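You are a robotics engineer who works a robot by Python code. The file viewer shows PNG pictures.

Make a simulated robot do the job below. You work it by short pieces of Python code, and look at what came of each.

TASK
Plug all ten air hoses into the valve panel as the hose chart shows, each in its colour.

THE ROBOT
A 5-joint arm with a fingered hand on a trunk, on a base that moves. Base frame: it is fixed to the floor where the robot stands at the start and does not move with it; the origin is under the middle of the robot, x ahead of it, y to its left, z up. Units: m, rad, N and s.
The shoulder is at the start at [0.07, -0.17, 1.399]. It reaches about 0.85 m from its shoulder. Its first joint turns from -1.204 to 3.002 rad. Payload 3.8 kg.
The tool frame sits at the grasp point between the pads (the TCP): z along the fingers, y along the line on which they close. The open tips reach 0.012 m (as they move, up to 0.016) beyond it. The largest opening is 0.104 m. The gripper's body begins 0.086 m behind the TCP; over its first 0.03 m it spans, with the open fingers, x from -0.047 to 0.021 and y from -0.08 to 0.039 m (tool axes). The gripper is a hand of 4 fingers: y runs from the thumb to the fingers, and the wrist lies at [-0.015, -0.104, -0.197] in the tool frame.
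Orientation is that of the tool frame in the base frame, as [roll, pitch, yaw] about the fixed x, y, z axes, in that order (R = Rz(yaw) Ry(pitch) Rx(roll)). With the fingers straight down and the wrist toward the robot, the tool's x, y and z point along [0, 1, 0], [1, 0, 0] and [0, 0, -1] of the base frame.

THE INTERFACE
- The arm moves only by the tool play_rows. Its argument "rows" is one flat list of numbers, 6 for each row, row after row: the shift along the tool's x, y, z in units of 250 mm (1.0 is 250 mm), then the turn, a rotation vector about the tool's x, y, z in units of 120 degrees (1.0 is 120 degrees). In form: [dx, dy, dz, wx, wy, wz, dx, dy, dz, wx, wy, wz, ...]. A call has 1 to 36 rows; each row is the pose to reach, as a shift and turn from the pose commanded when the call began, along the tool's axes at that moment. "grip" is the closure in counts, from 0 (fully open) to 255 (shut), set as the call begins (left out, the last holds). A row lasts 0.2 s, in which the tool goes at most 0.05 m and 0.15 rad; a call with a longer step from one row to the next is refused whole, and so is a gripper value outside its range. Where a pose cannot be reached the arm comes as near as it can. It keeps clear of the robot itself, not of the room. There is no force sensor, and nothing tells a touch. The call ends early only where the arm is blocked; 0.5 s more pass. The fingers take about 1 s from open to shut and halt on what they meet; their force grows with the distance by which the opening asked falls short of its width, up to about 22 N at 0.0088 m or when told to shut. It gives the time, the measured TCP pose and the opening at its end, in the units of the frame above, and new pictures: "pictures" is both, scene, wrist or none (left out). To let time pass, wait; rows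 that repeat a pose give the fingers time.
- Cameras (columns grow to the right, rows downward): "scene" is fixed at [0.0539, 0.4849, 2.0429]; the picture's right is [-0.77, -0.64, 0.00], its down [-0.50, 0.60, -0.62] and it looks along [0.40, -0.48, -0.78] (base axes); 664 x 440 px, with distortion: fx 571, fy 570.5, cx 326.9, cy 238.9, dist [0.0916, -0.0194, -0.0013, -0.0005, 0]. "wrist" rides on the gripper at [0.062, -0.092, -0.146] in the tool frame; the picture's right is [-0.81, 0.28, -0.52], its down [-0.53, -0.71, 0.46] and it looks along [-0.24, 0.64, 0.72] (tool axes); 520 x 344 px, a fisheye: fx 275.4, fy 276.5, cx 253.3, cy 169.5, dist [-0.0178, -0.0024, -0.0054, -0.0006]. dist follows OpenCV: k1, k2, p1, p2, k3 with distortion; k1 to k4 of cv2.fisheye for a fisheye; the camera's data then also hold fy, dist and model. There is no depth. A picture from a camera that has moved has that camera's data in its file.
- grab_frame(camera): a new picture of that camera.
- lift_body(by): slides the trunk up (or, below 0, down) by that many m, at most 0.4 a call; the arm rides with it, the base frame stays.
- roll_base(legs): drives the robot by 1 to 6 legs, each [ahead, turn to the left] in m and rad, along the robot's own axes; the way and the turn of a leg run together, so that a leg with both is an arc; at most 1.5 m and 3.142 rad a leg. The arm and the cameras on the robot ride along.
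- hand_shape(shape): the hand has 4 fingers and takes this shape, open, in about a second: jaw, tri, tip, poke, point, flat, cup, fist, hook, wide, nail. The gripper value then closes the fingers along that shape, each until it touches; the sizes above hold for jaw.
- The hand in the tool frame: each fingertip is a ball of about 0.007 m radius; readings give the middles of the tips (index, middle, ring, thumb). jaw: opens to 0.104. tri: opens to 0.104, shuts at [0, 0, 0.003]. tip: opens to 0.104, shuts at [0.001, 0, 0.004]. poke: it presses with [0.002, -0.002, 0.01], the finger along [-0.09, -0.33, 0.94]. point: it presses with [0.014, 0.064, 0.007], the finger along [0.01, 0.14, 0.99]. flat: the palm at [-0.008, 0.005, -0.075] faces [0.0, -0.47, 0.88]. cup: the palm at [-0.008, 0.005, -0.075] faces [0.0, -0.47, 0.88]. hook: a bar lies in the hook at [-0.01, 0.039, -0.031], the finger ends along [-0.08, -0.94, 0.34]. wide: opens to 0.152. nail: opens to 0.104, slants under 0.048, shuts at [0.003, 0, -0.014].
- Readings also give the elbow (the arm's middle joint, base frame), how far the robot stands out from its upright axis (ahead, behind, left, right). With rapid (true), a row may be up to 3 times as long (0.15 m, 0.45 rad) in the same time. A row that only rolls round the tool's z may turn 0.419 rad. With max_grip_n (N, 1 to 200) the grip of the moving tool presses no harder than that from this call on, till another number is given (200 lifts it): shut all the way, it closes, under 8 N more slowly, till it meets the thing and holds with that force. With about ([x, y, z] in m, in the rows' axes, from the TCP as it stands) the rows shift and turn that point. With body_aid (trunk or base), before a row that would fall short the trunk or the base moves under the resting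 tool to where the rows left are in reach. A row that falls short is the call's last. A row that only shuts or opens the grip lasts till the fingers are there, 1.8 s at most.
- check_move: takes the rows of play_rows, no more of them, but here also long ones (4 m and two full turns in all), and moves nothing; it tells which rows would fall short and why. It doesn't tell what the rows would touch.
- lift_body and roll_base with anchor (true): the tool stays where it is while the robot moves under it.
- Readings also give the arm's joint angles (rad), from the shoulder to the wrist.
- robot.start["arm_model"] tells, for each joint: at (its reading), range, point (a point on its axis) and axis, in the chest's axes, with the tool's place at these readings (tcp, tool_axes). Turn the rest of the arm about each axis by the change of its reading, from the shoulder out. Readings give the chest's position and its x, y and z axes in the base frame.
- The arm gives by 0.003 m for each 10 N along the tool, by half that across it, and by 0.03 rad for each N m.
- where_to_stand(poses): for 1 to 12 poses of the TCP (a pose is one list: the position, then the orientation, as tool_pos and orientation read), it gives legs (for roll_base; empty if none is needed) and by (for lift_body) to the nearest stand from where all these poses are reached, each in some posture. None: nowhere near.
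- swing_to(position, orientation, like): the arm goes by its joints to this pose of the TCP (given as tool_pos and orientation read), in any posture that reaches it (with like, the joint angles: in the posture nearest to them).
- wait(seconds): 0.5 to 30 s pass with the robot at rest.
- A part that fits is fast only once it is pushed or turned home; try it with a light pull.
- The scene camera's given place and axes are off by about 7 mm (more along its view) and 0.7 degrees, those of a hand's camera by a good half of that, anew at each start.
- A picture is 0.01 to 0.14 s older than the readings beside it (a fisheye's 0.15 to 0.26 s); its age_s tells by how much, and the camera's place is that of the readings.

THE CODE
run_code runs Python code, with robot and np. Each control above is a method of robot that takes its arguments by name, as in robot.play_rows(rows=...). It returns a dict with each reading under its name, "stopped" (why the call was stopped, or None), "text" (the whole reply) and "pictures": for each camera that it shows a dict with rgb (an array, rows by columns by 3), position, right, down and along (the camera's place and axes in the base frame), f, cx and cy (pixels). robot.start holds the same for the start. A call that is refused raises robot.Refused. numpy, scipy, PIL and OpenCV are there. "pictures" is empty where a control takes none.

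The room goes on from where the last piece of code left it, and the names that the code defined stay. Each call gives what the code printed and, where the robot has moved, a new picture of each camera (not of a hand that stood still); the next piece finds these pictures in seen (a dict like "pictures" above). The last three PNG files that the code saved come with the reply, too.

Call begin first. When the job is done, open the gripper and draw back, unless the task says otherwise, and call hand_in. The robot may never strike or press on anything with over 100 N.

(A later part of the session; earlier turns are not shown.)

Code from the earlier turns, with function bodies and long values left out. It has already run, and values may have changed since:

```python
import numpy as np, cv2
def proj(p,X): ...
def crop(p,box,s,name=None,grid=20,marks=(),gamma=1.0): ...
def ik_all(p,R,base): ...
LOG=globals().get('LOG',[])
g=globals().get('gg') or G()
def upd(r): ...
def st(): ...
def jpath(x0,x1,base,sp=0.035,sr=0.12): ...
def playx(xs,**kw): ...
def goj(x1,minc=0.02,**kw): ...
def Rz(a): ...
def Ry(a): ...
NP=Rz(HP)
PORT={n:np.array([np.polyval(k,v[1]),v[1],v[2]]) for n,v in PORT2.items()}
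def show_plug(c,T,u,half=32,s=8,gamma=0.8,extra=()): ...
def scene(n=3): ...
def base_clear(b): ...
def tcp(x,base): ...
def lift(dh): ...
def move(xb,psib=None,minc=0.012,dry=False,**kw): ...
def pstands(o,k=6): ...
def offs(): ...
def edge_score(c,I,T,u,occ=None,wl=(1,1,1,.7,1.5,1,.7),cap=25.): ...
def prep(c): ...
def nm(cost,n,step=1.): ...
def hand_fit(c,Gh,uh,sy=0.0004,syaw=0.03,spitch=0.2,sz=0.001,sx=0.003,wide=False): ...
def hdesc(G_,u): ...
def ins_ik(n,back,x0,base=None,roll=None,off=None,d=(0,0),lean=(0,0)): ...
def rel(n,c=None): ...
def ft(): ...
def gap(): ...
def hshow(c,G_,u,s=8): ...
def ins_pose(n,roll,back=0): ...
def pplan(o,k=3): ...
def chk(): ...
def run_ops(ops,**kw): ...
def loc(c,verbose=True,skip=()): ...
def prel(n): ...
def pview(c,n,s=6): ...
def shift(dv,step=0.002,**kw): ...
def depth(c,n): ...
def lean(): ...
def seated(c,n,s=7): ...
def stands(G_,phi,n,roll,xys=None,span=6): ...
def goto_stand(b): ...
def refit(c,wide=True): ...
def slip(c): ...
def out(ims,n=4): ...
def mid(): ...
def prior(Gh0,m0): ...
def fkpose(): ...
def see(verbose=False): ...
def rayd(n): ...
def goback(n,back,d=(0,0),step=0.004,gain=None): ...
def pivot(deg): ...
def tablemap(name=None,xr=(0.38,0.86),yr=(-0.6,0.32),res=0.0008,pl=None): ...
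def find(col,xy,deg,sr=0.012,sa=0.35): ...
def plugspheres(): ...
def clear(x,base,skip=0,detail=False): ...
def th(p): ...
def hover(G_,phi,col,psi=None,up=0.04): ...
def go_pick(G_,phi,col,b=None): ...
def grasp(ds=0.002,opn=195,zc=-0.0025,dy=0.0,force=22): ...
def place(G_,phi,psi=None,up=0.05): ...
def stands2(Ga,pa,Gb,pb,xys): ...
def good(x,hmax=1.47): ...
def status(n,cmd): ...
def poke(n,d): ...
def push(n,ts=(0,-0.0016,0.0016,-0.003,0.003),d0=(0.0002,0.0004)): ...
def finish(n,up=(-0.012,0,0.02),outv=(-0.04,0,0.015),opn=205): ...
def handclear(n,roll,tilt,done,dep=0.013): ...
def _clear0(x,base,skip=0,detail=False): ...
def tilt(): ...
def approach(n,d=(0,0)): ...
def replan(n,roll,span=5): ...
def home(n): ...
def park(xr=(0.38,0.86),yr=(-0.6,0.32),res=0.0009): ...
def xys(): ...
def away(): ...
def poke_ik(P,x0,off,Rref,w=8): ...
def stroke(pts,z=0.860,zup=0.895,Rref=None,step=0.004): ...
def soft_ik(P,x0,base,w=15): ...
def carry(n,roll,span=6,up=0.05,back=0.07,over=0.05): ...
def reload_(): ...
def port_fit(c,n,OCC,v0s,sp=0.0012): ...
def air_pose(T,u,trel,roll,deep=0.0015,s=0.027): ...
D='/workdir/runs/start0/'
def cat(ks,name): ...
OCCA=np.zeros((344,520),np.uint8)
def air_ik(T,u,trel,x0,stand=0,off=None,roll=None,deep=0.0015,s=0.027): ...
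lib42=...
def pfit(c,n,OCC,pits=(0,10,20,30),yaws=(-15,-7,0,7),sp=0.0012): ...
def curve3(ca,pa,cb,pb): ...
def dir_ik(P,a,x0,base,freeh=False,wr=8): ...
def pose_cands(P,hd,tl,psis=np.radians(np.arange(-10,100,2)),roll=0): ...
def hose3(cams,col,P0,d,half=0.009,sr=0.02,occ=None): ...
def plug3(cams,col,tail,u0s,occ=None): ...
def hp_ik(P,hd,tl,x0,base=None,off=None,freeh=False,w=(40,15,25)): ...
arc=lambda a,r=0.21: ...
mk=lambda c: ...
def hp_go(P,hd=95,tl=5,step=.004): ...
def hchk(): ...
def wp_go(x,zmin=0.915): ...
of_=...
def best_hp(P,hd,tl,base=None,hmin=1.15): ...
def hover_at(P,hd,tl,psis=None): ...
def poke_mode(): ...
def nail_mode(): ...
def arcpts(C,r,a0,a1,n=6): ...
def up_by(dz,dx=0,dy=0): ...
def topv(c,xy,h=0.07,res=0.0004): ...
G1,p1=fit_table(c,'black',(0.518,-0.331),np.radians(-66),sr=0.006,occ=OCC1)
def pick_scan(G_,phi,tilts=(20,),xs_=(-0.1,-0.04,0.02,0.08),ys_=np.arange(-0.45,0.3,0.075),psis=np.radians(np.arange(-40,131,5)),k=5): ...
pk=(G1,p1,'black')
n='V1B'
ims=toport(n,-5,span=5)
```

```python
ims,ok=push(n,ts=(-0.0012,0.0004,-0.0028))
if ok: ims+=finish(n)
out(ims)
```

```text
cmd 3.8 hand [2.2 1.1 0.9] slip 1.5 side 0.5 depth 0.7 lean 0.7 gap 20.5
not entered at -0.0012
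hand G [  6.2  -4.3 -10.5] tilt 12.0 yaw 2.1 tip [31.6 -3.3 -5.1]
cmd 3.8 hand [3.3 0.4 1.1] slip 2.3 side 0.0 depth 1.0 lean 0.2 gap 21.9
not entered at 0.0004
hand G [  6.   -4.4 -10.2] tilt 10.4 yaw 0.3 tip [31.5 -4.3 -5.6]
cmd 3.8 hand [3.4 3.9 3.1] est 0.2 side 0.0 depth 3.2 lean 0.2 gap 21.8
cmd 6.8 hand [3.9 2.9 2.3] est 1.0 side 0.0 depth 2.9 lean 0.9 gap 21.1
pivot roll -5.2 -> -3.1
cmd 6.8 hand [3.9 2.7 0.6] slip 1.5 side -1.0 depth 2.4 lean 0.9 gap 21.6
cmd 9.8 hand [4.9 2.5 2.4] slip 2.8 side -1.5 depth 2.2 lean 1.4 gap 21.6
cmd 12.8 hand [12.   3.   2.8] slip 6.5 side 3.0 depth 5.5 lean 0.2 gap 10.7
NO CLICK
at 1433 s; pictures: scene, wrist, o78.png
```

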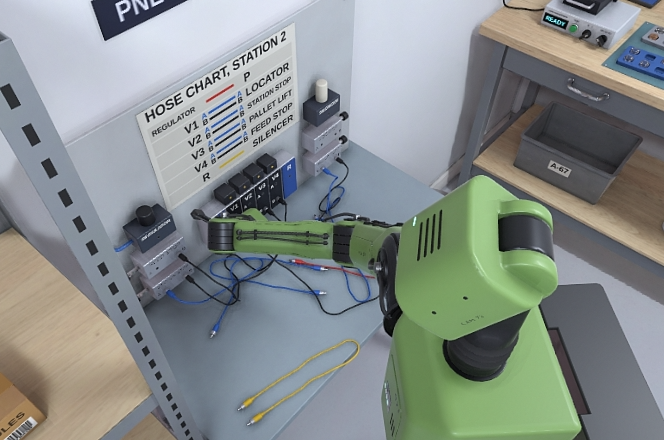

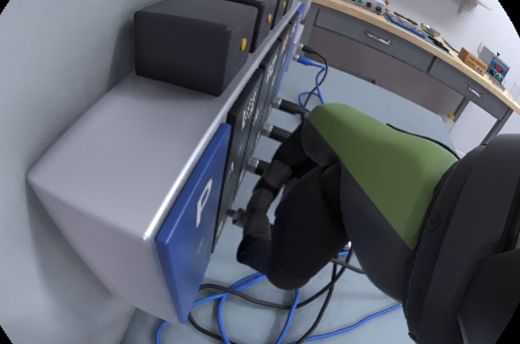

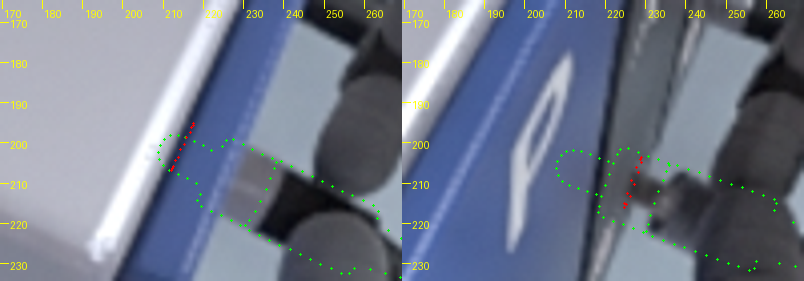

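```python
g.hold=False; c=see(); cS=scene(); e,a=rel(n); print(e*1000,a,ft(),lean()-g.l0)
ring=lambda c,n,r=.003:[tuple(proj(c,PORT[n]+NP@np.array([0,np.cos(a),np.sin(a)])*r))+('red',) for a in np.linspace(0,6.28,5)]
out([crop(c,(200,170,280,250),8,gamma=.55,marks=ring(c,n)),crop(cS,(200,200,300,300),6.4,gamma=.7)])
```

```text
[11.9452  2.9383  2.8316] [-0.28    0.0235] idx [  4.3   3.7 -14.3] th [  2.1  -5.8 -14.5] gap 9.8 0.1
at 1434 s; pictures: scene, wrist, o79.png
```

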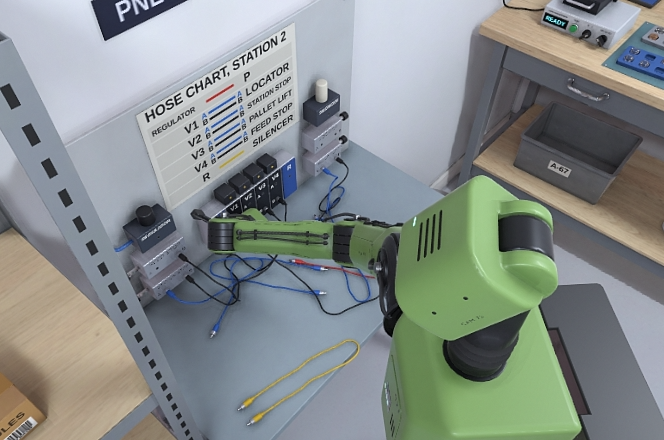

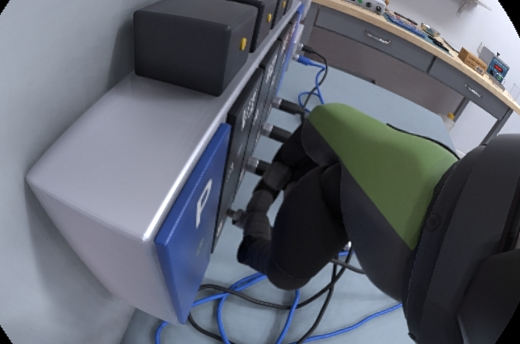

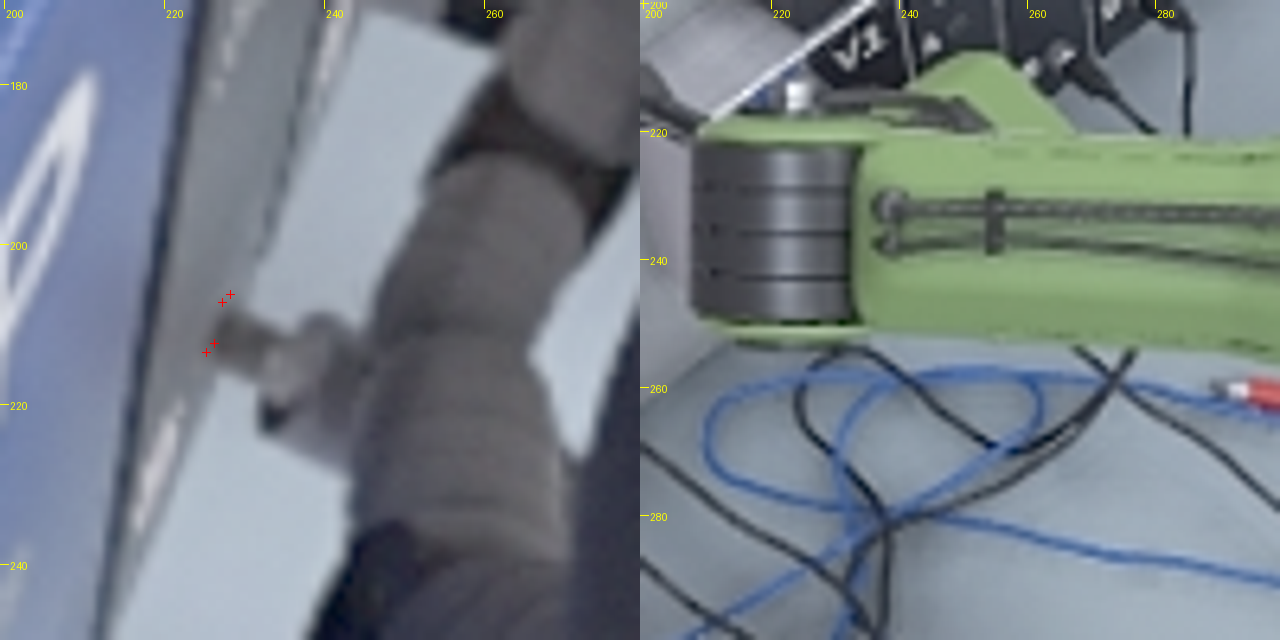

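```python
shift((-0.004,0,0.012),step=.003); shift((-0.04,0,0.012),step=.008); upd(robot.play_rows(rows=[0]*6,grip=195)); cA=see(True)
g.sp,g.sr=0.015,0.07; up_by(0.0,-0.025,-0.07); cB=see(True)
uvA=proj(cA,PORT[n]); uvB=proj(cB,PORT[n])
out([crop(c,(uv[0]-25,uv[1]-35,uv[0]+75,uv[1]+65),6,gamma=.6,marks=ring(c,n)) for c,uv in ((cA,uvA),(cB,uvB))])
```

```text
loc ['P', 'V1A', 'V3A'] shift [0.  0.4 0.9] res [0.  0.1 0.1]
loc ['P', 'R', 'V1A', 'V1B', 'V2A', 'V3A', 'V4A'] shift [-0.5  0.4 -0.4] res [0.  0.1 0.1 0.1 0.  0.  0.1]
at 1440 s; pictures: scene, wrist, o80.png
```

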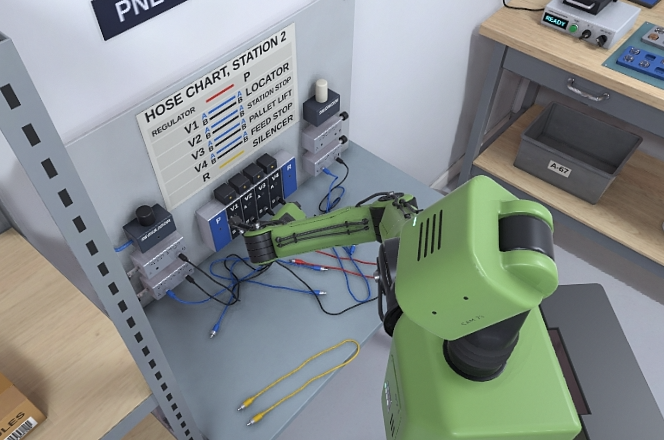

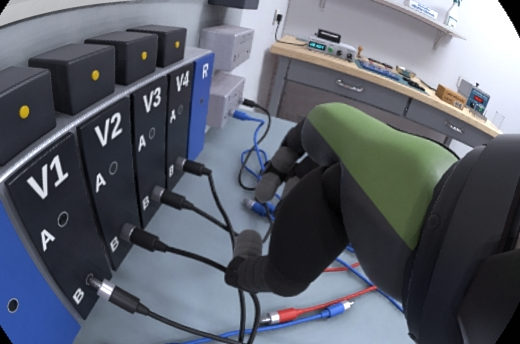

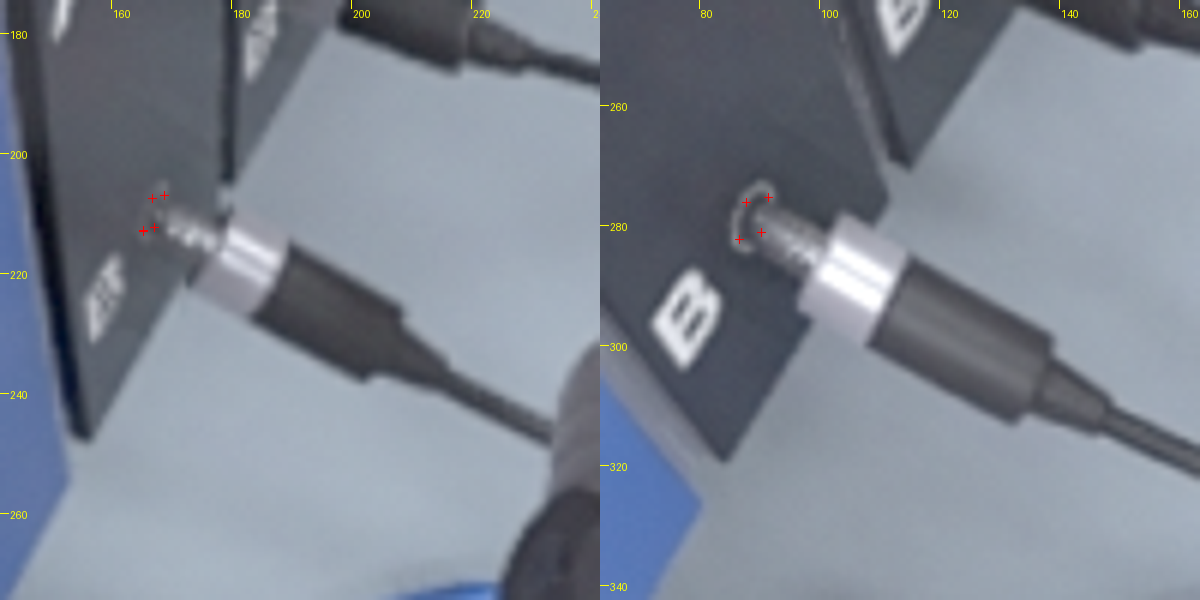

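```python
lib42+='''
def pfit2(cams,n,OCC=None,pits=(5,15,25,35),yaws=(-10,0,10),sp=0.0012):
    OCC=OCCA if OCC is None else OCC; Is=[prep(c) for c in cams]
    def f(v):
        u=NP@Rz(v[3]*.04)@Ry(-v[4]*.04)@np.array([1.,0,0]); return PORT[n]+NP@(np.array([.001,0,0])+v[:3]*.0005),u
    def cost(v):
        T,u=f(v); tot=0
        for c,I in zip(cams,Is):
            s,a,L=edge_score(c,I,T,u,wl=(.6,1,1,.7,1.6,1,1),cap=18.); a=np.clip(a.round().astype(int),0,[519,343]); tot-=(s*(OCC[a[:,1],a[:,0]]==0)).sum()
        return tot+6*((v[:3]*.0005/sp)**2).sum()
    R_=[]
    for p_ in pits:
        for y_ in yaws:
            v0=np.array([0,0,0,np.radians(y_)/.04,np.radians(p_)/.04]); v=v0+nm(lambda v:cost(v+v0),5); R_.append((cost(v),v))
    R_.sort(key=lambda a:a[0])
    for s,v in R_[:3]: print(round(s),'tip',(v[:3]*.5+[1,0,0]).round(1),'yaw,pitch',np.degrees(v[3:]*.04).round(1))
    return f(R_[0][1])
'''
open(D+'lib42.py','w').write(lib42); exec(lib42)
T,u=pfit2([cA,cB],n)
for psi in (0.5,0.6,0.7,0.77,0.85,0.95):
  b=np.r_[g.base[:2],psi]
  if base_clear(b)<0.01: continue
  for trel in (12,20):
    o=[]
    for roll in range(-20,46,3):
        p_,R_,upv=air_pose(T,u,trel,roll,deep=-0.0015)
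        for x in ik_all(p_,R_,b):
            if good(x): o.append((roll,x.round(2).tolist(),round(clear(x,b,2)*1000)))
    print(psi,trel,[a for a in o if a[2]>=-3][:3])
out([show_plug(c,T,u,half=36,s=6,gamma=.65) for c in (cA,cB)])
```

```text
-1996 tip [ 0.9 -0.3 -1.3] yaw,pitch [ 4.7 22.1]
-1996 tip [ 0.9 -0.3 -1.3] yaw,pitch [ 4.7 22.1]
-1992 tip [1.1 0.1 0.1] yaw,pitch [ 4.8 23. ]
0.5 12 [(7, [0.37, 0.72, 1.78, -1.84, 2.05, 1.19], -1), (10, [0.25, 0.67, 1.67, -1.63, 2.13, 1.27], -2)]
0.5 20 [(7, [0.37, 0.77, 1.89, -1.86, 2.12, 1.14], -2), (10, [0.24, 0.73, 1.81, -1.67, 2.23, 1.21], -3), (25, [0.2, 0.51, 1.12, -0.82, 2.27, 1.46], -1)]
0.6 12 [(1, [0.2, 0.83, 1.77, -1.82, 2.2, 1.22], 3), (4, [0.14, 0.78, 1.68, -1.67, 2.26, 1.27], 2), (7, [0.1, 0.74, 1.6, -1.53, 2.29, 1.32], 1)]
0.6 20 [(1, [0.17, 0.9, 1.87, -1.82, 2.32, 1.18], 2), (4, [0.09, 0.86, 1.81, -1.68, 2.39, 1.23], 0), (7, [0.04, 0.83, 1.75, -1.56, 2.43, 1.27], -2)]
0.7 12 [(-8, [0.1, 0.96, 1.78, -1.93, 2.31, 1.2], 6), (-5, [0.05, 0.92, 1.72, -1.81, 2.37, 1.25], 7), (-2, [0.01, 0.87, 1.66, -1.69, 2.41, 1.29], 6)]
0.7 20 [(-8, [0.03, 1.04, 1.87, -1.91, 2.44, 1.18], 7), (-5, [-0.02, 1.0, 1.83, -1.81, 2.5, 1.21], 6), (-2, [-0.07, 0.96, 1.78, -1.7, 2.55, 1.25], 5)]
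0.77 12 [(-11, [-0.04, 0.98, 1.7, -1.87, 2.45, 1.25], 9), (-8, [-0.07, 0.94, 1.65, -1.76, 2.49, 1.28], 8), (-5, [-0.08, 0.9, 1.6, -1.67, 2.51, 1.32], 9)]
0.77 20 [(-11, [-0.12, 1.06, 1.8, -1.86, 2.6, 1.22], 9), (-8, [-0.16, 1.03, 1.77, -1.77, 2.64, 1.25], 8), (-5, [-0.17, 1.0, 1.73, -1.69, 2.67, 1.27], 8)]
0.85 12 [(-17, [-0.14, 1.02, 1.64, -1.89, 2.55, 1.26], 11), (-14, [-0.16, 0.98, 1.6, -1.8, 2.58, 1.3], 10), (-11, [-0.17, 0.95, 1.56, -1.71, 2.6, 1.32], 11)]
0.85 20 [(-17, [-0.25, 1.1, 1.74, -1.88, 2.71, 1.24], 10), (-14, [-0.27, 1.07, 1.7, -1.8, 2.74, 1.26], 8), (-11, [-0.27, 1.04, 1.68, -1.73, 2.76, 1.28], 10)]
0.95 12 [(-20, [-0.26, 0.99, 1.48, -1.79, 2.69, 1.32], 12), (-17, [-0.26, 0.96, 1.46, -1.73, 2.7, 1.34], 14), (-14, [-0.26, 0.93, 1.41, -1.63, 2.73, 1.36], 10)]
0.95 20 [(-20, [-0.37, 1.07, 1.6, -1.81, 2.85, 1.29], 12), (-17, [-0.38, 1.04, 1.57, -1.74, 2.87, 1.31], 10), (-14, [-0.38, 1.02, 1.56, -1.68, 2.89, 1.32], 13)]
at 1440 s; pictures: o81.png
```

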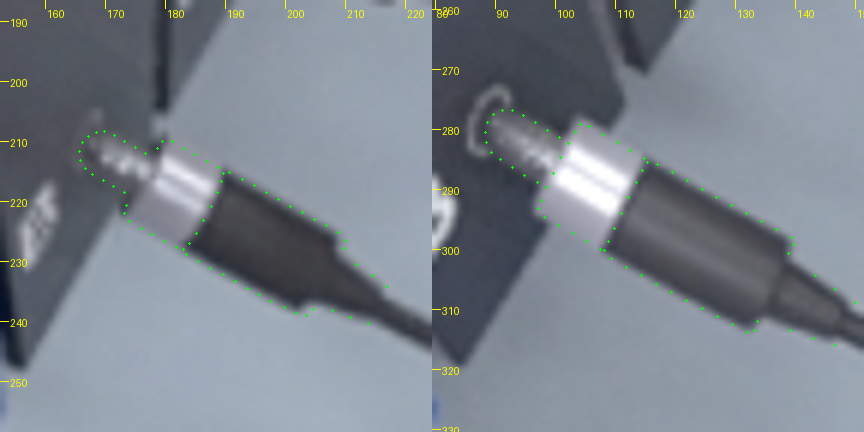

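```python
xt,e=air_ik(T,u,18,np.array([-0.14,0.95,1.66,-1.6,2.64,1.31]),roll=0,deep=-0.001); print(xt,e,clear(xt,g.base,2))
t_=np.radians(18); g.uh=np.array([np.cos(t_),0,np.sin(t_)]); g.Gh=np.array([3.5,-2,-13.3])*.001
for bk in (0,-0.014): x,e,r=ins_ik(n,bk,xt); print(x,e,r,clear(x,g.base,2))
xs_,e=air_ik(T,u,18,xt,stand=0.028); xw=soft_ik(tcp(xs_,g.base)+[-0.02,0,0.015],xs_,g.base)
g.sp,g.sr=0.02,0.09; move(xw); cC=see(True)
xs_,e=air_ik(T,u,18,g.x,stand=0.026,off=offs()); playx(jpath(g.x,xs_,g.base,.008,.05)); cD=see(True)
T,u=pfit2([cA,cB,cC,cD],n,pits=(22,),yaws=(0,8))
out([show_plug(c,T,u,half=36,s=6,gamma=.65) for c in (cC,cD)])
```

```text
[-0.184   0.9203  1.6114 -1.504   2.6701  1.3306] 1.1205972113344983e-05 0.002397846890040887
[ 0.131   0.8299  1.4158 -1.8442  2.205   1.3306] 4.334099803331045e-06 -8.460902404692952 0.012069404252825744
[ 0.1774  0.8269  1.3514 -1.8033  2.1802  1.3306] 4.717520990822436e-06 -7.3385913584151 0.010528230238539464
move al clear 0.033 box [ 0.73 -0.11  0.97] [ 0.75 -0.07  1.04]
loc ['P', 'R', 'V1A', 'V1B', 'V2A', 'V3A', 'V4A'] shift [0.2 0.1 0.9] res [0.1 0.1 0.1 0.2 0.  0.1 0.1]
loc ['P', 'V1A', 'V2A', 'V3A', 'V4A'] shift [-0.1  0.   0.5] res [0.  0.2 0.1 0.2 0.1]
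-3716 tip [ 1.2 -0.1 -0.3] yaw,pitch [ 4.7 23. ]
-3686 tip [0.9 0.2 0.3] yaw,pitch [ 5.8 25. ]
at 1445 s; pictures: scene, wrist, o82.png
```

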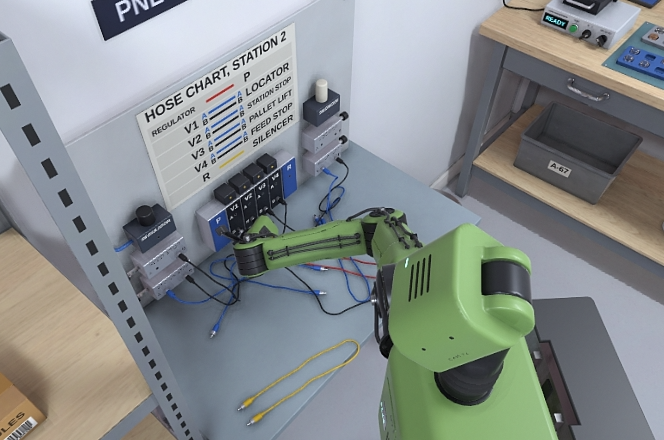

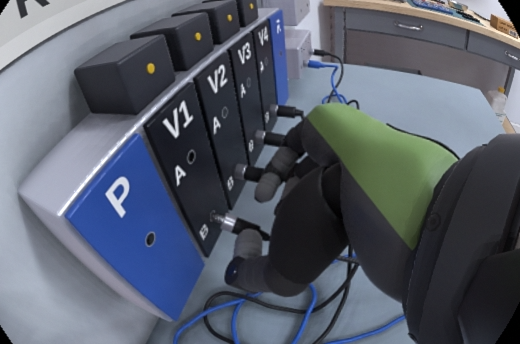

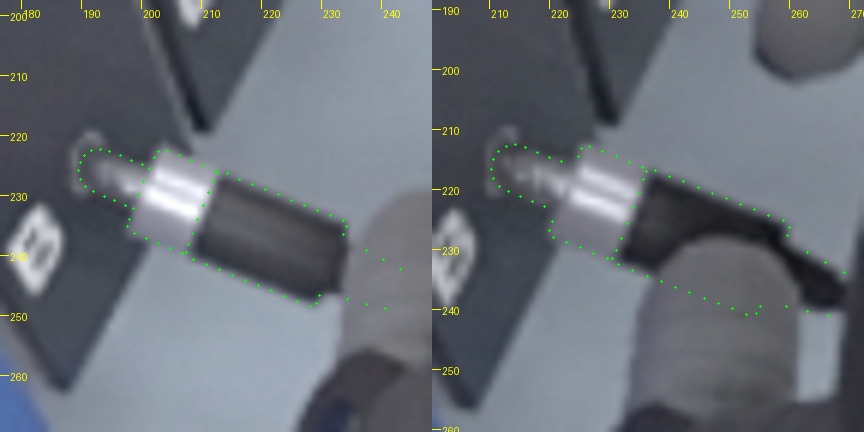

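```python
b0=g.base.copy()
for psi in (0.77,0.85,0.92,0.99):
  g.base=np.r_[b0[:2],psi]
  if base_clear(g.base)<0.005: print(psi,'base'); continue
  for roll in (-4,-8):
    xt,e=air_ik(T,u,18,np.array([-0.2,0.95,1.6,-1.6,2.7,1.33]),roll=roll,deep=-0.001); x,e2,r=ins_ik(n,0,xt); x3,e3,r3=ins_ik(n,-.014,x)
    print(psi,roll,xt.round(2),round(e,2),round(clear(xt,g.base,2)*1000,1),'|',x.round(2),round(e2,2),round(r,1),round(clear(x3,g.base,2)*1000,1))
g.base=b0
```

```text
0.77 -4 [-0.18  0.97  1.69 -1.63  2.66  1.29] 0.0 4.5 | [ 0.14  0.88  1.49 -1.94  2.17  1.29] 0.0 -11.0 11.8
0.77 -8 [-0.15  1.02  1.74 -1.76  2.62  1.26] 0.0 5.7 | [ 0.11  0.94  1.58 -1.98  2.16  1.26] 7.51 -13.7 8.2
0.85 -4 [-0.29  0.96  1.56 -1.51  2.8   1.34] 0.0 4.5 | [ 0.03  0.87  1.36 -1.84  2.28  1.34] 0.0 -14.5 4.4
0.85 -8 [-0.28  1.    1.62 -1.63  2.77  1.32] 0.0 5.7 | [ 0.03  0.91  1.43 -1.92  2.25  1.32] 0.0 -16.7 -1.0
0.92 -4 [-0.36  0.94  1.46 -1.42  2.9   1.38] 0.0 4.5 | [-0.03  0.87  1.24 -1.75  2.36  1.38] 0.0 -17.0 -2.2
0.92 -8 [-0.35  0.97  1.51 -1.53  2.87  1.36] 0.0 5.7 | [-0.04  0.9   1.31 -1.83  2.34  1.36] 0.0 -19.4 -9.3
0.99 -4 [-0.41  0.92  1.36 -1.35  2.97  1.41] 0.14 4.7 | [-0.08  0.86  1.12 -1.68  2.42  1.41] 0.0 -19.6 -10.2
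0.99 -8 [-0.41  0.94  1.39 -1.44  2.96  1.39] 0.0 5.7 | [-0.09  0.88  1.18 -1.74  2.41  1.39] 0.0 -21.6 -16.1
at 1445 s; pictures: none, as the robot has not moved
```

```python
xt,e=air_ik(T,u,18,g.x,roll=-3,deep=-0.0012,off=offs()); dh=xt[5]-g.x[5]; print(xt,dh)
xs_,e=air_ik(T,u,18,np.r_[xt[:5],xt[5]],stand=0.026,off=offs()); goj(np.r_[xs_[:5],g.x[5]],0.005); lift(dh); upd(robot.play_rows(rows=[0]*6,grip=208)); c=see(True)
ims=[]
for sd in (0.012,0.0):
    xs_,e=air_ik(T,u,18,g.x,stand=sd,off=offs(),deep=-0.0012,s=0.0265); playx(jpath(g.x,xs_,g.base,.004,.03)); c=see(True)
    ims.append(show_plug(c,T,u,half=40,s=6,gamma=.7))
print(hdesc(g.Re.T@(T-.026*u-g.pe),g.Re.T@u),ft())
out(ims)
```

```text
[-0.176   0.9634  1.6777 -1.6081  2.6644  1.2988] -0.03130668368179701
loc ['P', 'V1A', 'V2A', 'V3A', 'V4A'] shift [-0.  -0.4 -0.3] res [0.1 0.2 0.  0.2 0. ]
loc ['P', 'R', 'REG', 'V1A', 'V2A', 'V3A', 'V4A'] shift [-0.2  0.3  0.8] res [0.2 0.1 0.1 0.2 0.1 0.2 0.2]
loc ['P', 'R', 'V1A', 'V2A', 'V3A', 'V4A'] shift [ 0.1 -0.1  0.4] res [0.  0.4 0.1 0.  0.1 0.2]
G [ 1.8  0.3 -9.3] tilt 18.4 yaw -0.0 tip [26.5  0.2 -1.1] idx [  2.8  16.  -13.2] th [  3.3 -18.  -14.7] gap 34.0
at 1451 s; pictures: scene, wrist, o83.png
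```

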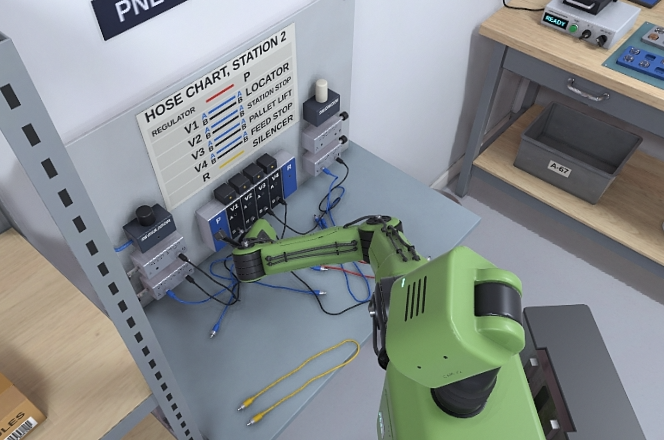

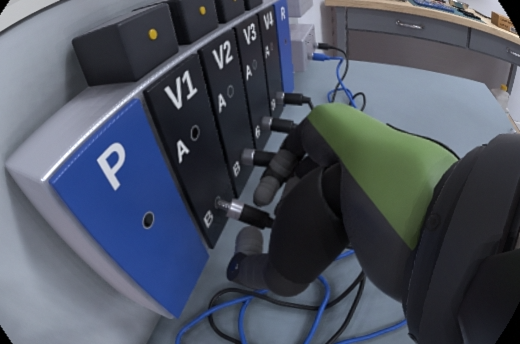

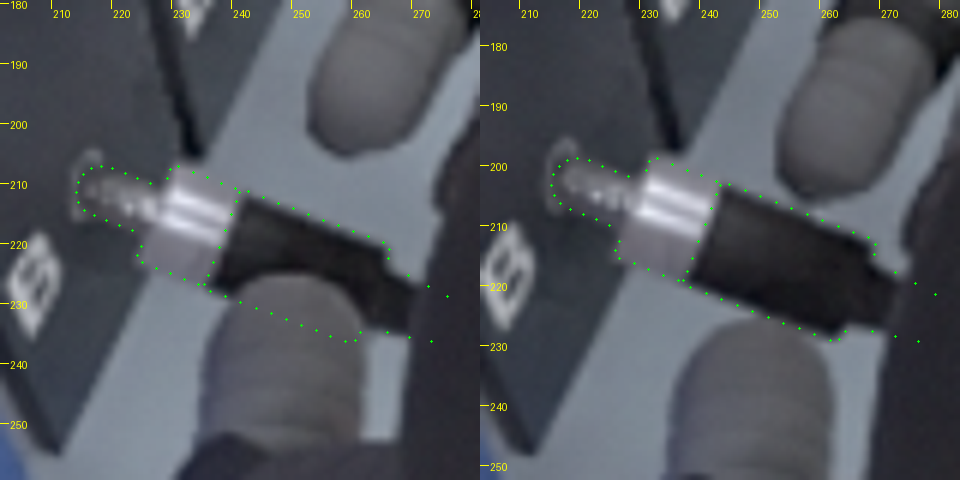

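```python
print(xs_,g.x,(tcp(xs_,g.base)-tcp(g.x,g.base))*1000, offs()[0]*1000, lean(), g.cax.round(4)); print((clear(g.x,g.base,2,True)*1000).round(1))
print([ (L['chest position'],L['tool_pos']) for L in LOG[-6:]])
print(np.array(g.r['fingertips'])); 
Pv=PORT['V2B']; 
for s in (0.01,0.02,0.03,0.04,0.06): print(s,(g.Re.T@(Pv-NP[:,0]*s-g.pe)*1000).round(1))
out([crop(c,(220,110,340,230),7,gamma=.55)])
```

```text
[-0.1734  0.9656  1.6749 -1.6114  2.6604  1.2974] [-0.178   0.97    1.688  -1.62    2.669   1.2967] [ 1.2209 -1.229  -2.1516] [-1.7612  0.5136  1.812 ] 1.4 [[ 0.7206 -0.6933 -0.0011]
 [ 0.6933  0.7206  0.0008]
 [ 0.0002 -0.0013  1.    ]]
[ 15.8  17.2   3.   20.5   5.   20.9  32.5  42.8  27.3  36.   76.3  95.3  65.  182.4 181.5 165.5 282. ]
[([0.0835, 0.1202, 1.2974], [0.7806, -0.0683, 0.9417]), ([0.0835, 0.1202, 1.2974], [0.7805, -0.0682, 0.9418]), ([0.0832, 0.1203, 1.2974], [0.785, -0.0702, 0.9314]), ([0.0835, 0.1203, 1.2974], [0.7852, -0.0702, 0.9311]), ([0.082, 0.1209, 1.2967], [0.7859, -0.0683, 0.9232]), ([0.0822, 0.121, 1.2967], [0.7861, -0.0683, 0.9232])]
[[ 0.0028  0.016  -0.0132]
 [-0.0079 -0.0029 -0.0461]
 [-0.0248 -0.0071 -0.0563]
 [ 0.0033 -0.018  -0.0147]]
0.01 [14.7 45.4 -8.7]
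0.02 [  7.2  44.8 -15.3]
0.03 [ -0.2  44.2 -22. ]
0.04 [ -7.7  43.7 -28.6]
0.06 [-22.6  42.5 -41.8]
at 1451 s; pictures: o84.png
```

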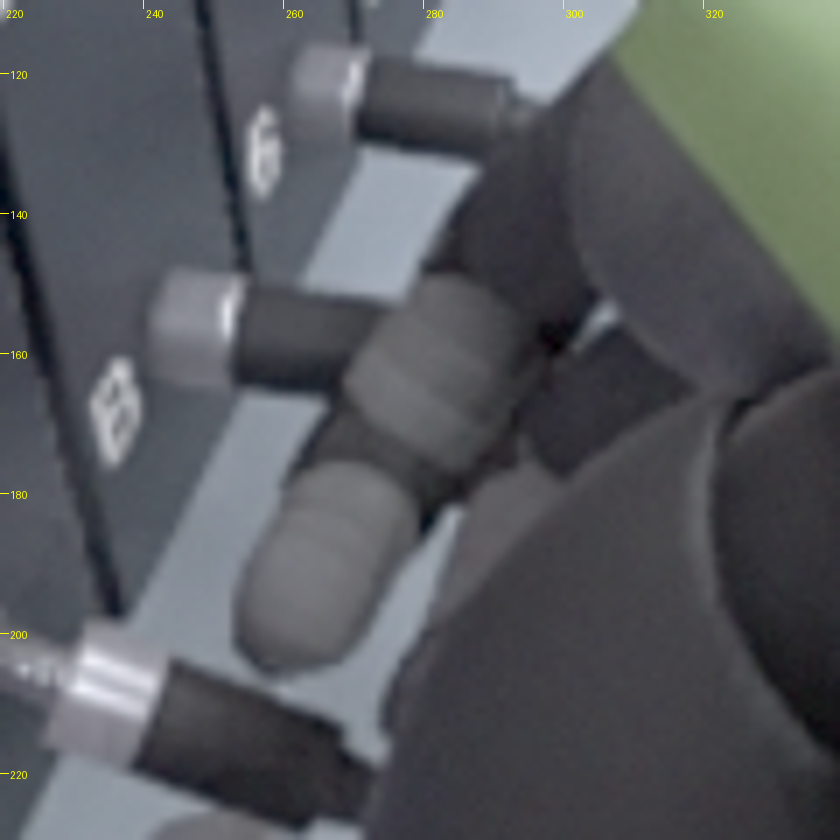

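```python
xs_,e=air_ik(T,u,18,g.x,stand=0.03,off=(np.zeros(3),np.eye(3))); playx(jpath(g.x,xs_,g.base,.006,.04)); c=see(True); print(lean()); im0=seated(c,'V2B',5)
b0=g.base.copy(); g.base=np.r_[b0[:2],0.87]
xt,e=air_ik(T,u,14,np.array([-0.2,1.0,1.6,-1.7,2.7,1.3]),roll=-14,deep=-0.0012,s=0.0255); print(xt,e,(clear(xt,g.base,2,True)*1000).round(1))
xs_,e=air_ik(T,u,14,xt,stand=0.03); xw=soft_ik(tcp(xs_,g.base)+[-0.025,0,0.015],xs_,g.base); g.base=b0
up_by(0.015,-0.03,0); move(xw,0.87); cC=see(True)
xs_,e=air_ik(T,u,14,g.x,stand=0.026,off=offs()); playx(jpath(g.x,xs_,g.base,.008,.05)); cD=see(True); st()
out([im0]+[show_plug(c,T,u,half=36,s=5,gamma=.65) for c in (cC,cD)])
```

```text
loc ['P', 'V1A', 'V2A', 'V3A', 'V4A'] shift [-0.2  0.3 -0.2] res [0.  0.  0.  0.2 0.1]
0.1
V2B depth 7.8 mm
[-0.2212  1.0004  1.5923 -1.759   2.6717  1.3007] 4.0541823362792765e-06 [ 15.4  15.1   5.9  16.6  12.4  22.2  26.7  35.9  35.7  42.8  66.   62.9  39.8 195.2 185.6 150.  288.8]
move tal clear 0.040 box [ 0.74 -0.06  0.97] [0.76 0.   0.97]
loc ['P', 'V1A', 'V1B', 'V2A', 'V3A'] shift [-0.2  0.1  0.9] res [0.  0.1 0.5 0.  0.1]
loc ['P', 'V1A', 'V2A'] shift [0.2 0.2 0.2] res [0.  0.1 0.2]
p [ 0.7777 -0.0681  0.9406] rpy [160.9 -36.3   8.5] x [-0.229  1.028  1.67  -1.862  2.66   1.297] base [0.0812 0.1195 0.865 ] w 0.0194
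at 1458 s; pictures: scene, wrist, o85.png
```

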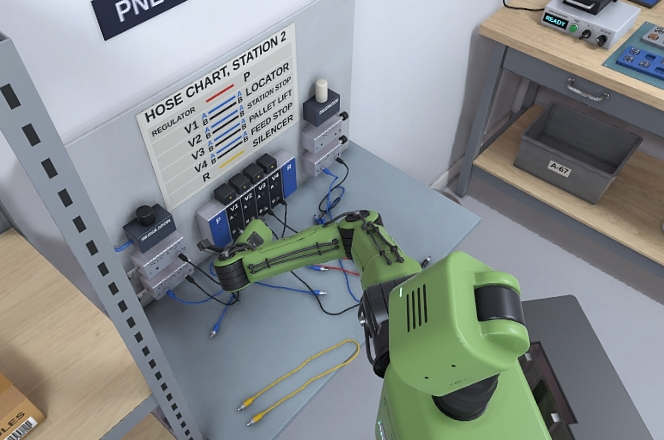

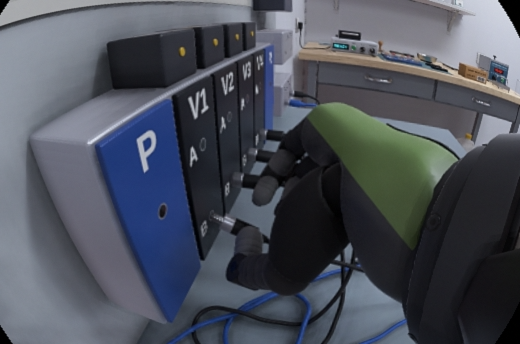

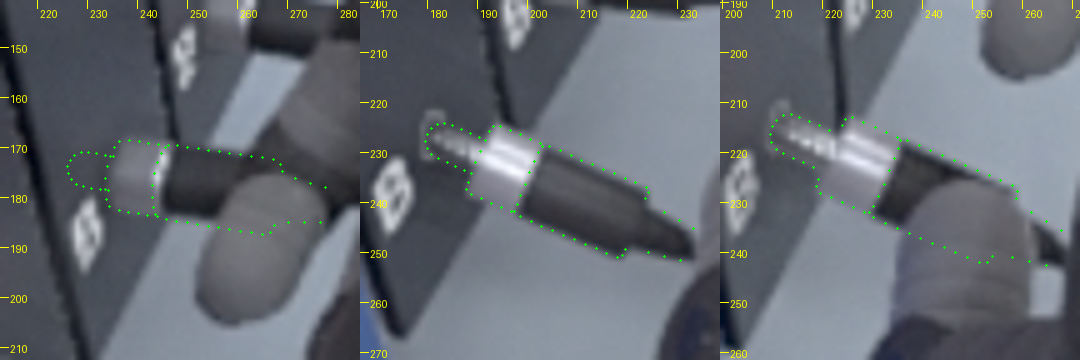

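```python
T,u=pfit2([cA,cB,cC,cD],n,pits=(22,),yaws=(4,)); ims=[]
for sd in (0.010,0.0):
    xs_,e=air_ik(T,u,14,g.x,stand=sd,off=offs(),deep=-0.0012,s=0.0255); playx(jpath(g.x,xs_,g.base,.004,.03)); c=see(True)
    ims.append(show_plug(c,T,u,half=40,s=6,gamma=.7))
print(hdesc(g.Re.T@(T-.026*u-g.pe),g.Re.T@u),ft(),lean(),(tcp(xs_,g.base)-tcp(g.x,g.base))*1000)
out(ims)
```

```text
-3740 tip [ 1.3 -0.1 -0.5] yaw,pitch [ 4.7 23. ]
loc ['P', 'V1A', 'V2A', 'V3A', 'V4A'] shift [-0.3  0.  -0.5] res [0.1 0.  0.1 0.2 0.2]
loc ['P', 'V1A', 'V2A', 'V3A'] shift [-0.9 -0.1  0.1] res [0.  0.1 0.2 0.1]
G [  2.   -0.9 -13.4] tilt 13.8 yaw 0.1 tip [27.2 -0.8 -7.2] idx [  3.1  17.1 -12.9] th [  3.3 -18.  -14.7] gap 35.1 0.1 [0.0639 0.2328 0.1694]
at 1461 s; pictures: scene, wrist, o86.png
```

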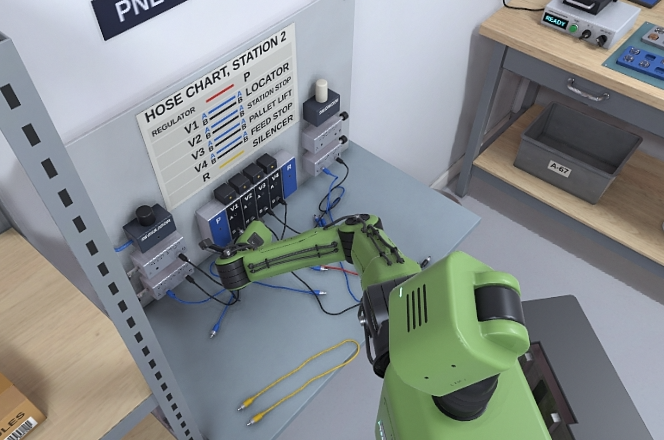

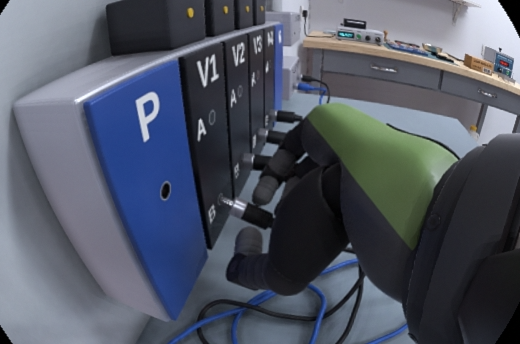

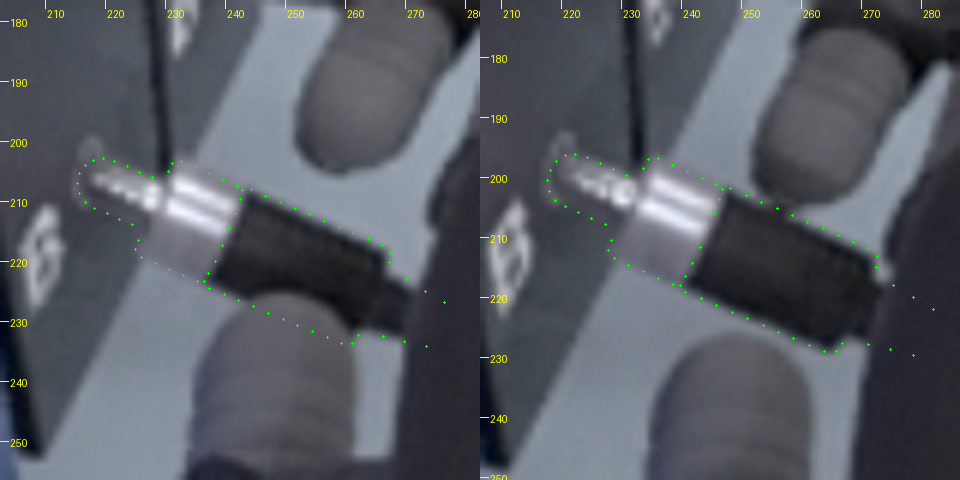

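```python
Gh0=g.Re.T@(T-.026*u-g.pe); uh0=g.Re.T@u; ims=[]
for F in (10,16):
    upd(robot.play_rows(rows=[0]*6*5,grip=255,max_grip_n=F)); c=see(); print(ft())
    G1,u1=hand_fit(c,Gh0,uh0,sy=0.001,sz=0.0007,syaw=0.05,spitch=0.05); print(hdesc(G1,u1)); ims.append(hshow(c,G1,u1,6))
    if G1[2]<-0.0148 or gap()<0.019: break
out(ims)
```

```text
idx [  3.1   8.5 -13.7] th [  2.8 -13.6 -14.5] gap 22.1
G [  2.1  -2.1 -12.6] tilt 12.2 yaw 1.0 tip [27.5 -1.6 -7.2]
idx [  4.    7.4 -12.2] th [  3.3 -12.4 -16.5] gap 20.3
G [  1.8  -1.6 -12.6] tilt 12.5 yaw -0.5 tip [27.1 -1.8 -7. ]
at 1466 s; pictures: scene, wrist, o87.png
```

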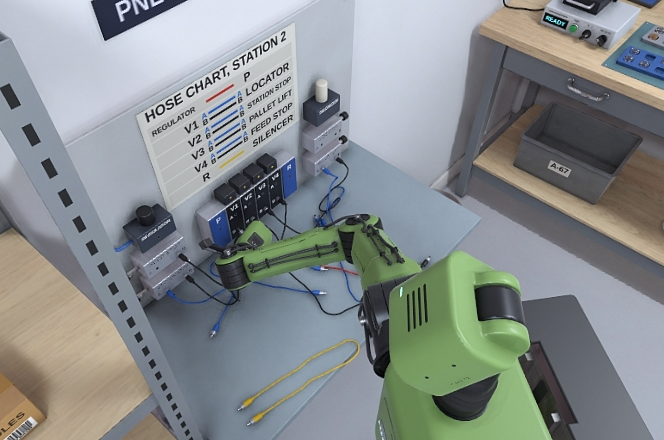

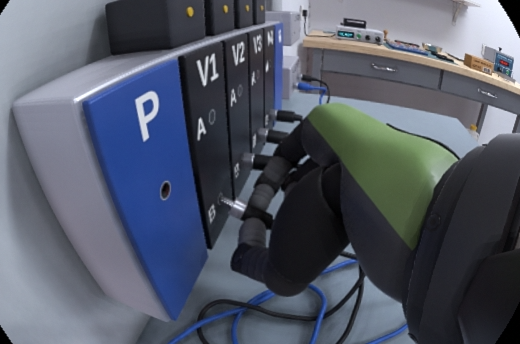

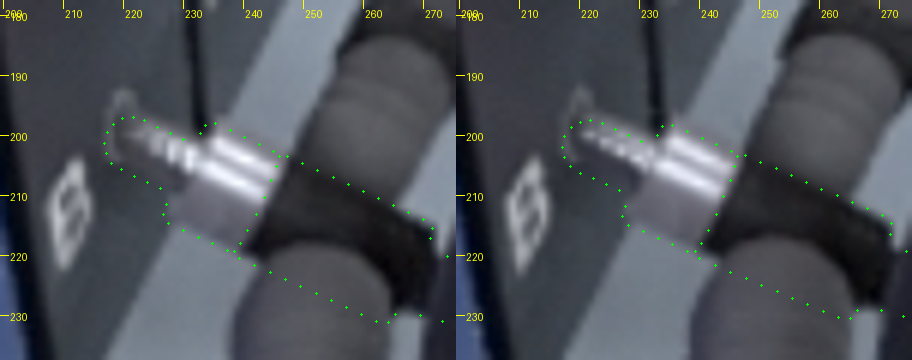

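```python
g.Gh=np.array([2.0,-1.8,-12.9])*.001; t_=np.radians(13); g.uh=np.array([np.cos(t_),0,np.sin(t_)]); g.G0,g.u0=g.Gh.copy(),g.uh.copy(); g.hold=True; prel(n)
uh0=g.uh.copy()
for tl in (20,24,28):
    t_=np.radians(tl); g.uh=np.array([np.cos(t_),0,np.sin(t_)])
    for bk in (-0.003,-0.016): x,e,r=ins_ik(n,bk,g.x,off=offs()); print(tl,x.round(2),round(e,2),round(r,1),(clear(x,g.base,2,True)*1000).round(0)[[2,4,5,9,10,11,12]])
g.uh=uh0
```

```text
tip mm [ 1.6  0.6 -1.3] axis deg [ 4.6 23. ] idx [  4.    7.4 -12.2] th [  3.3 -12.4 -16.5] gap 20.3
20 [-0.    0.96  1.46 -1.95  2.27  1.3 ] 0.0 -19.3 [14. 24. 27. 29. 42. 34. -2.]
20 [ 0.04  0.95  1.41 -1.9   2.25  1.3 ] 0.0 -18.1 [ 7. 11. 22. 16. 29. 28. -7.]
24 [-0.05  0.97  1.51 -1.91  2.35  1.3 ] 0.0 -18.9 [14. 26. 26. 34. 49. 41.  8.]
24 [-0.01  0.97  1.45 -1.88  2.33  1.3 ] 0.0 -17.7 [ 8. 13. 21. 21. 36. 33. -0.]
28 [-0.11  0.99  1.55 -1.88  2.43  1.3 ] 0.0 -18.1 [14. 28. 25. 39. 56. 49. 19.]
28 [-0.07  0.98  1.49 -1.84  2.41  1.3 ] 0.0 -17.1 [ 8. 15. 19. 26. 43. 40.  9.]
at 1466 s; pictures: none, as the robot has not moved
```

```python
e0,a0=rel(n); l0=np.tan(np.radians(a0)); l0=np.array([np.tan(np.radians(4.6)),np.tan(np.radians(23))]); g.l0=0.1; ims=[]; tprev=0
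for tn in (0.33,0.66,1.0):
    of_=offs() if tprev==0 else of_; xs=[]; x=g.x
    for t in np.linspace(tprev,tn,5)[1:]:
        t_=np.radians(13+16*t); g.uh=np.array([np.cos(t_),0,np.sin(t_)])
        x,e,r=ins_ik(n,-(0.0016+0.0022*min(1,t*5)+0.001*t),x,off=of_,d=(0.0003*(1-t),-0.001*(1-t)),lean=l0*(1-t)); xs.append(x)
    playx(xs); tprev=tn; c=see(); prel(n); print('lean',lean()); G1,u1=hand_fit(c,g.Gh,g.uh,sy=0.0006,sz=0.0007,syaw=0.04,spitch=0.1); print(hdesc(G1,u1)); ims.append(pview(c,n,4)); chk()
    if abs(np.degrees(np.arctan2(u1[2],u1[0]))-tilt())>9: print('not pivoting'); break
out(ims)
```

```text
tip mm [ 2.7 -0.7 -0.9] axis deg [ 3.2 16.1] idx [  4.    7.4 -12.2] th [  2.9 -12.3 -15.7] gap 20.0
lean 0.5
G [  0.8  -1.9 -13. ] tilt 19.8 yaw 2.4 tip [25.3 -0.8 -4.2]
tip mm [ 4.  -0.5  0.1] axis deg [1.3 7.9] idx [  4.    7.4 -12.2] th [  2.1 -11.6 -14.6] gap 19.2
lean 1.1
G [  0.8  -2.  -13.1] tilt 22.2 yaw 0.7 tip [24.9 -1.7 -3.3]
tip mm [4.  2.9 0.6] axis deg [ 0.1 -0. ] idx [  4.    7.4 -12.2] th [  2.7 -12.1 -14.8] gap 19.7
lean 0.9
G [  1.1  -1.8 -13.1] tilt 25.2 yaw -0.4 tip [24.6 -2.  -2. ]
at 1470 s; pictures: scene, wrist, o88.png
```

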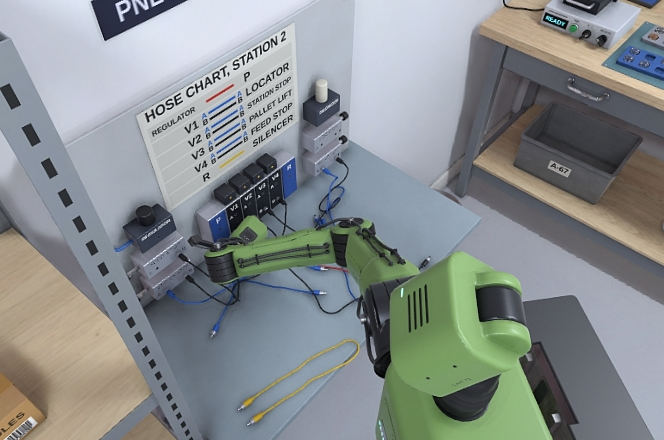

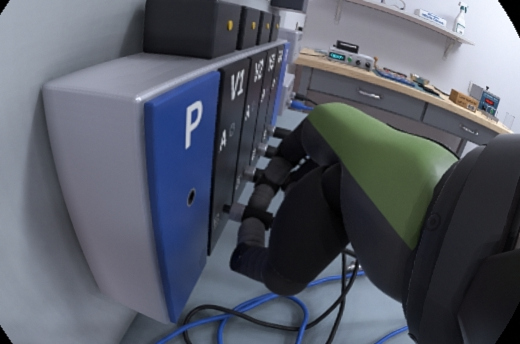

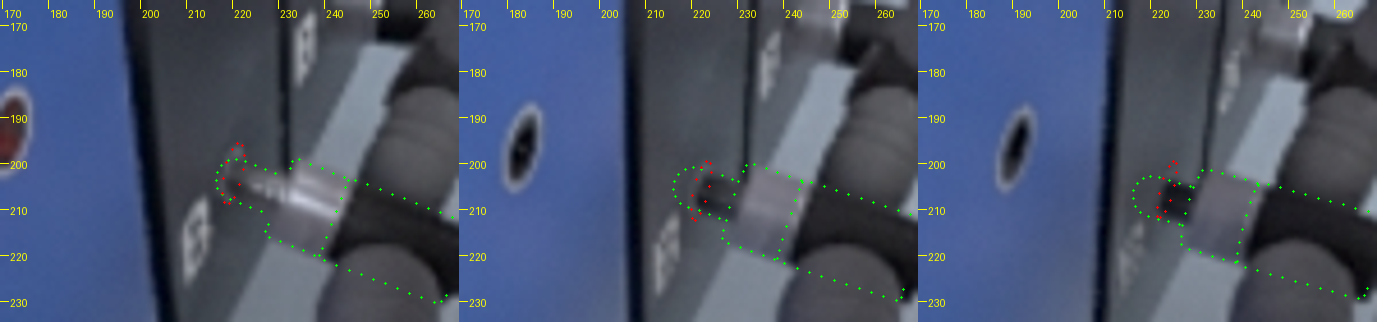

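```python
c=see(True); prel(n); pf,Rf=fkpose(); print(NP.T@(pf+g.fb+Rf@(g.Gh+.026*g.uh)-PORT[n])*1000, NP.T@(g.p+BIAS+g.R@(g.Gh+.026*g.uh)-PORT[n])*1000)
t_=np.radians(27); g.uh=np.array([np.cos(t_),0,np.sin(t_)]); g.u0=g.uh.copy()
out([crop(c,(170,110,270,240),6,gamma=.6,marks=ring(c,n)+ring(c,'P',.0042)+ring(c,'V1A',.0042))])
```

```text
loc ['P', 'V1A', 'V2A'] shift [-0.3 -0.2  0.2] res [0.1 0.1 0.1]
tip mm [ 4.6  0.  -0.4] axis deg [0.1 0. ] idx [  4.    7.4 -12.2] th [  2.7 -12.1 -14.8] gap 19.7
[ 4.3792  0.6879 -0.1086] [ 4.9782 -0.8784 -1.37  ]
at 1471 s; pictures: scene, wrist, o89.png
```

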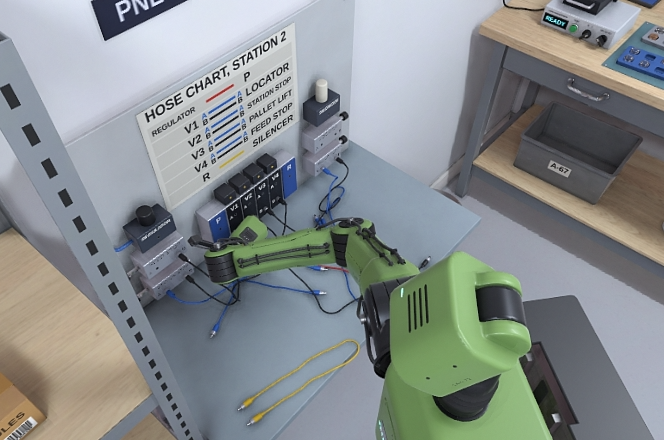

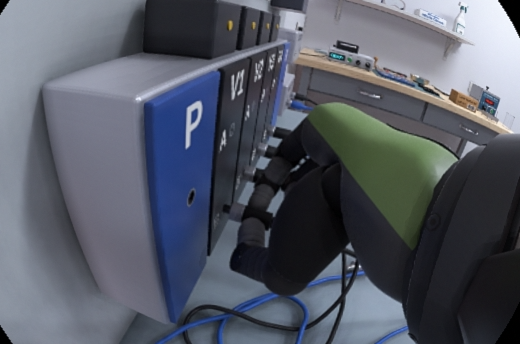

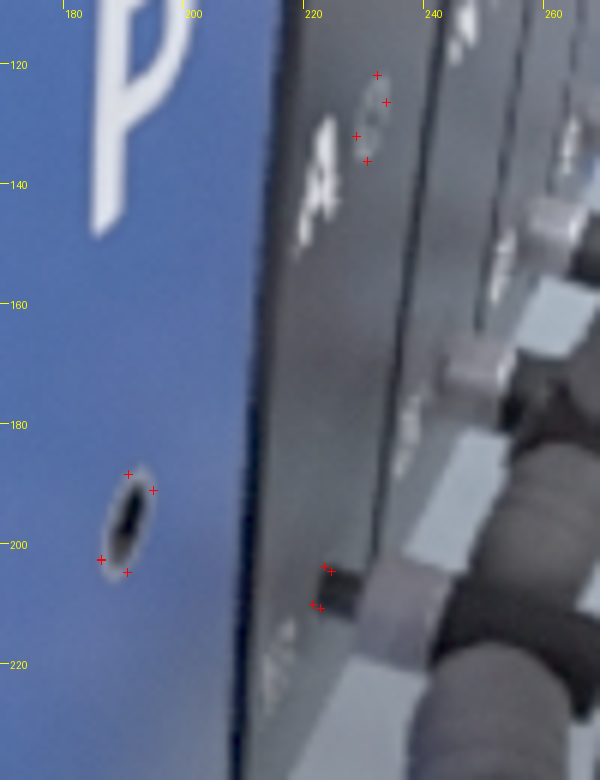

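```python
upd(robot.play_rows(rows=[0]*6*2,grip=255,max_grip_n=200)); g.cmd=0.0048; c,dep,s=status(n,g.cmd); ok=False
for st_ in (0.003,0.003,0.002,0.002,0.002,0.002,0.002):
    shift((st_,0,0)); g.cmd+=st_; c,dep,s=status(n,g.cmd); L=lean()-g.l0
    if dep>0.0074 and L>1.8: ok=True; break
    if s>0.007 or L>4.5 or gap()<0.016: break
ims=[pview(c,n,4)]
if ok: ims+=finish(n)
out(ims)
```

```text
cmd 4.8 hand [4.  3.2 1.5] slip 1.5 side 1.0 depth 2.5 lean 0.8 gap 20.0
cmd 7.8 hand [5.2 2.7 1.4] slip 2.0 side 1.5 depth 3.2 lean 1.4 gap 20.0
cmd 10.8 hand [6.6 2.4 2.3] slip 2.0 side 1.5 depth 4.6 lean 2.0 gap 19.8
cmd 12.8 hand [10.3  0.2  1.4] slip 2.0 side 1.5 depth 8.3 lean 1.4 gap 19.8
cmd 14.8 hand [11.2  0.3  1.4] slip 2.0 side 1.5 depth 9.2 lean 1.8 gap 19.8
cmd 16.8 hand [11.8  0.3  1.6] slip 2.8 side 1.0 depth 9.1 lean 2.3 gap 19.8
cmd 8.7 hand [8.1 5.3 5.4] slip 1.0 side -2.0 depth 7.1 lean 0.3 gap 19.6
V1B depth 9.2 mm
loc ['P', 'V1A', 'V2A', 'V3A', 'V4A'] shift [ 0.  -0.4  0.4] res [0.1 0.1 0.  0.3 0.1]
V1B depth 9.0 mm
at 1485 s; pictures: scene, wrist, o90.png
```

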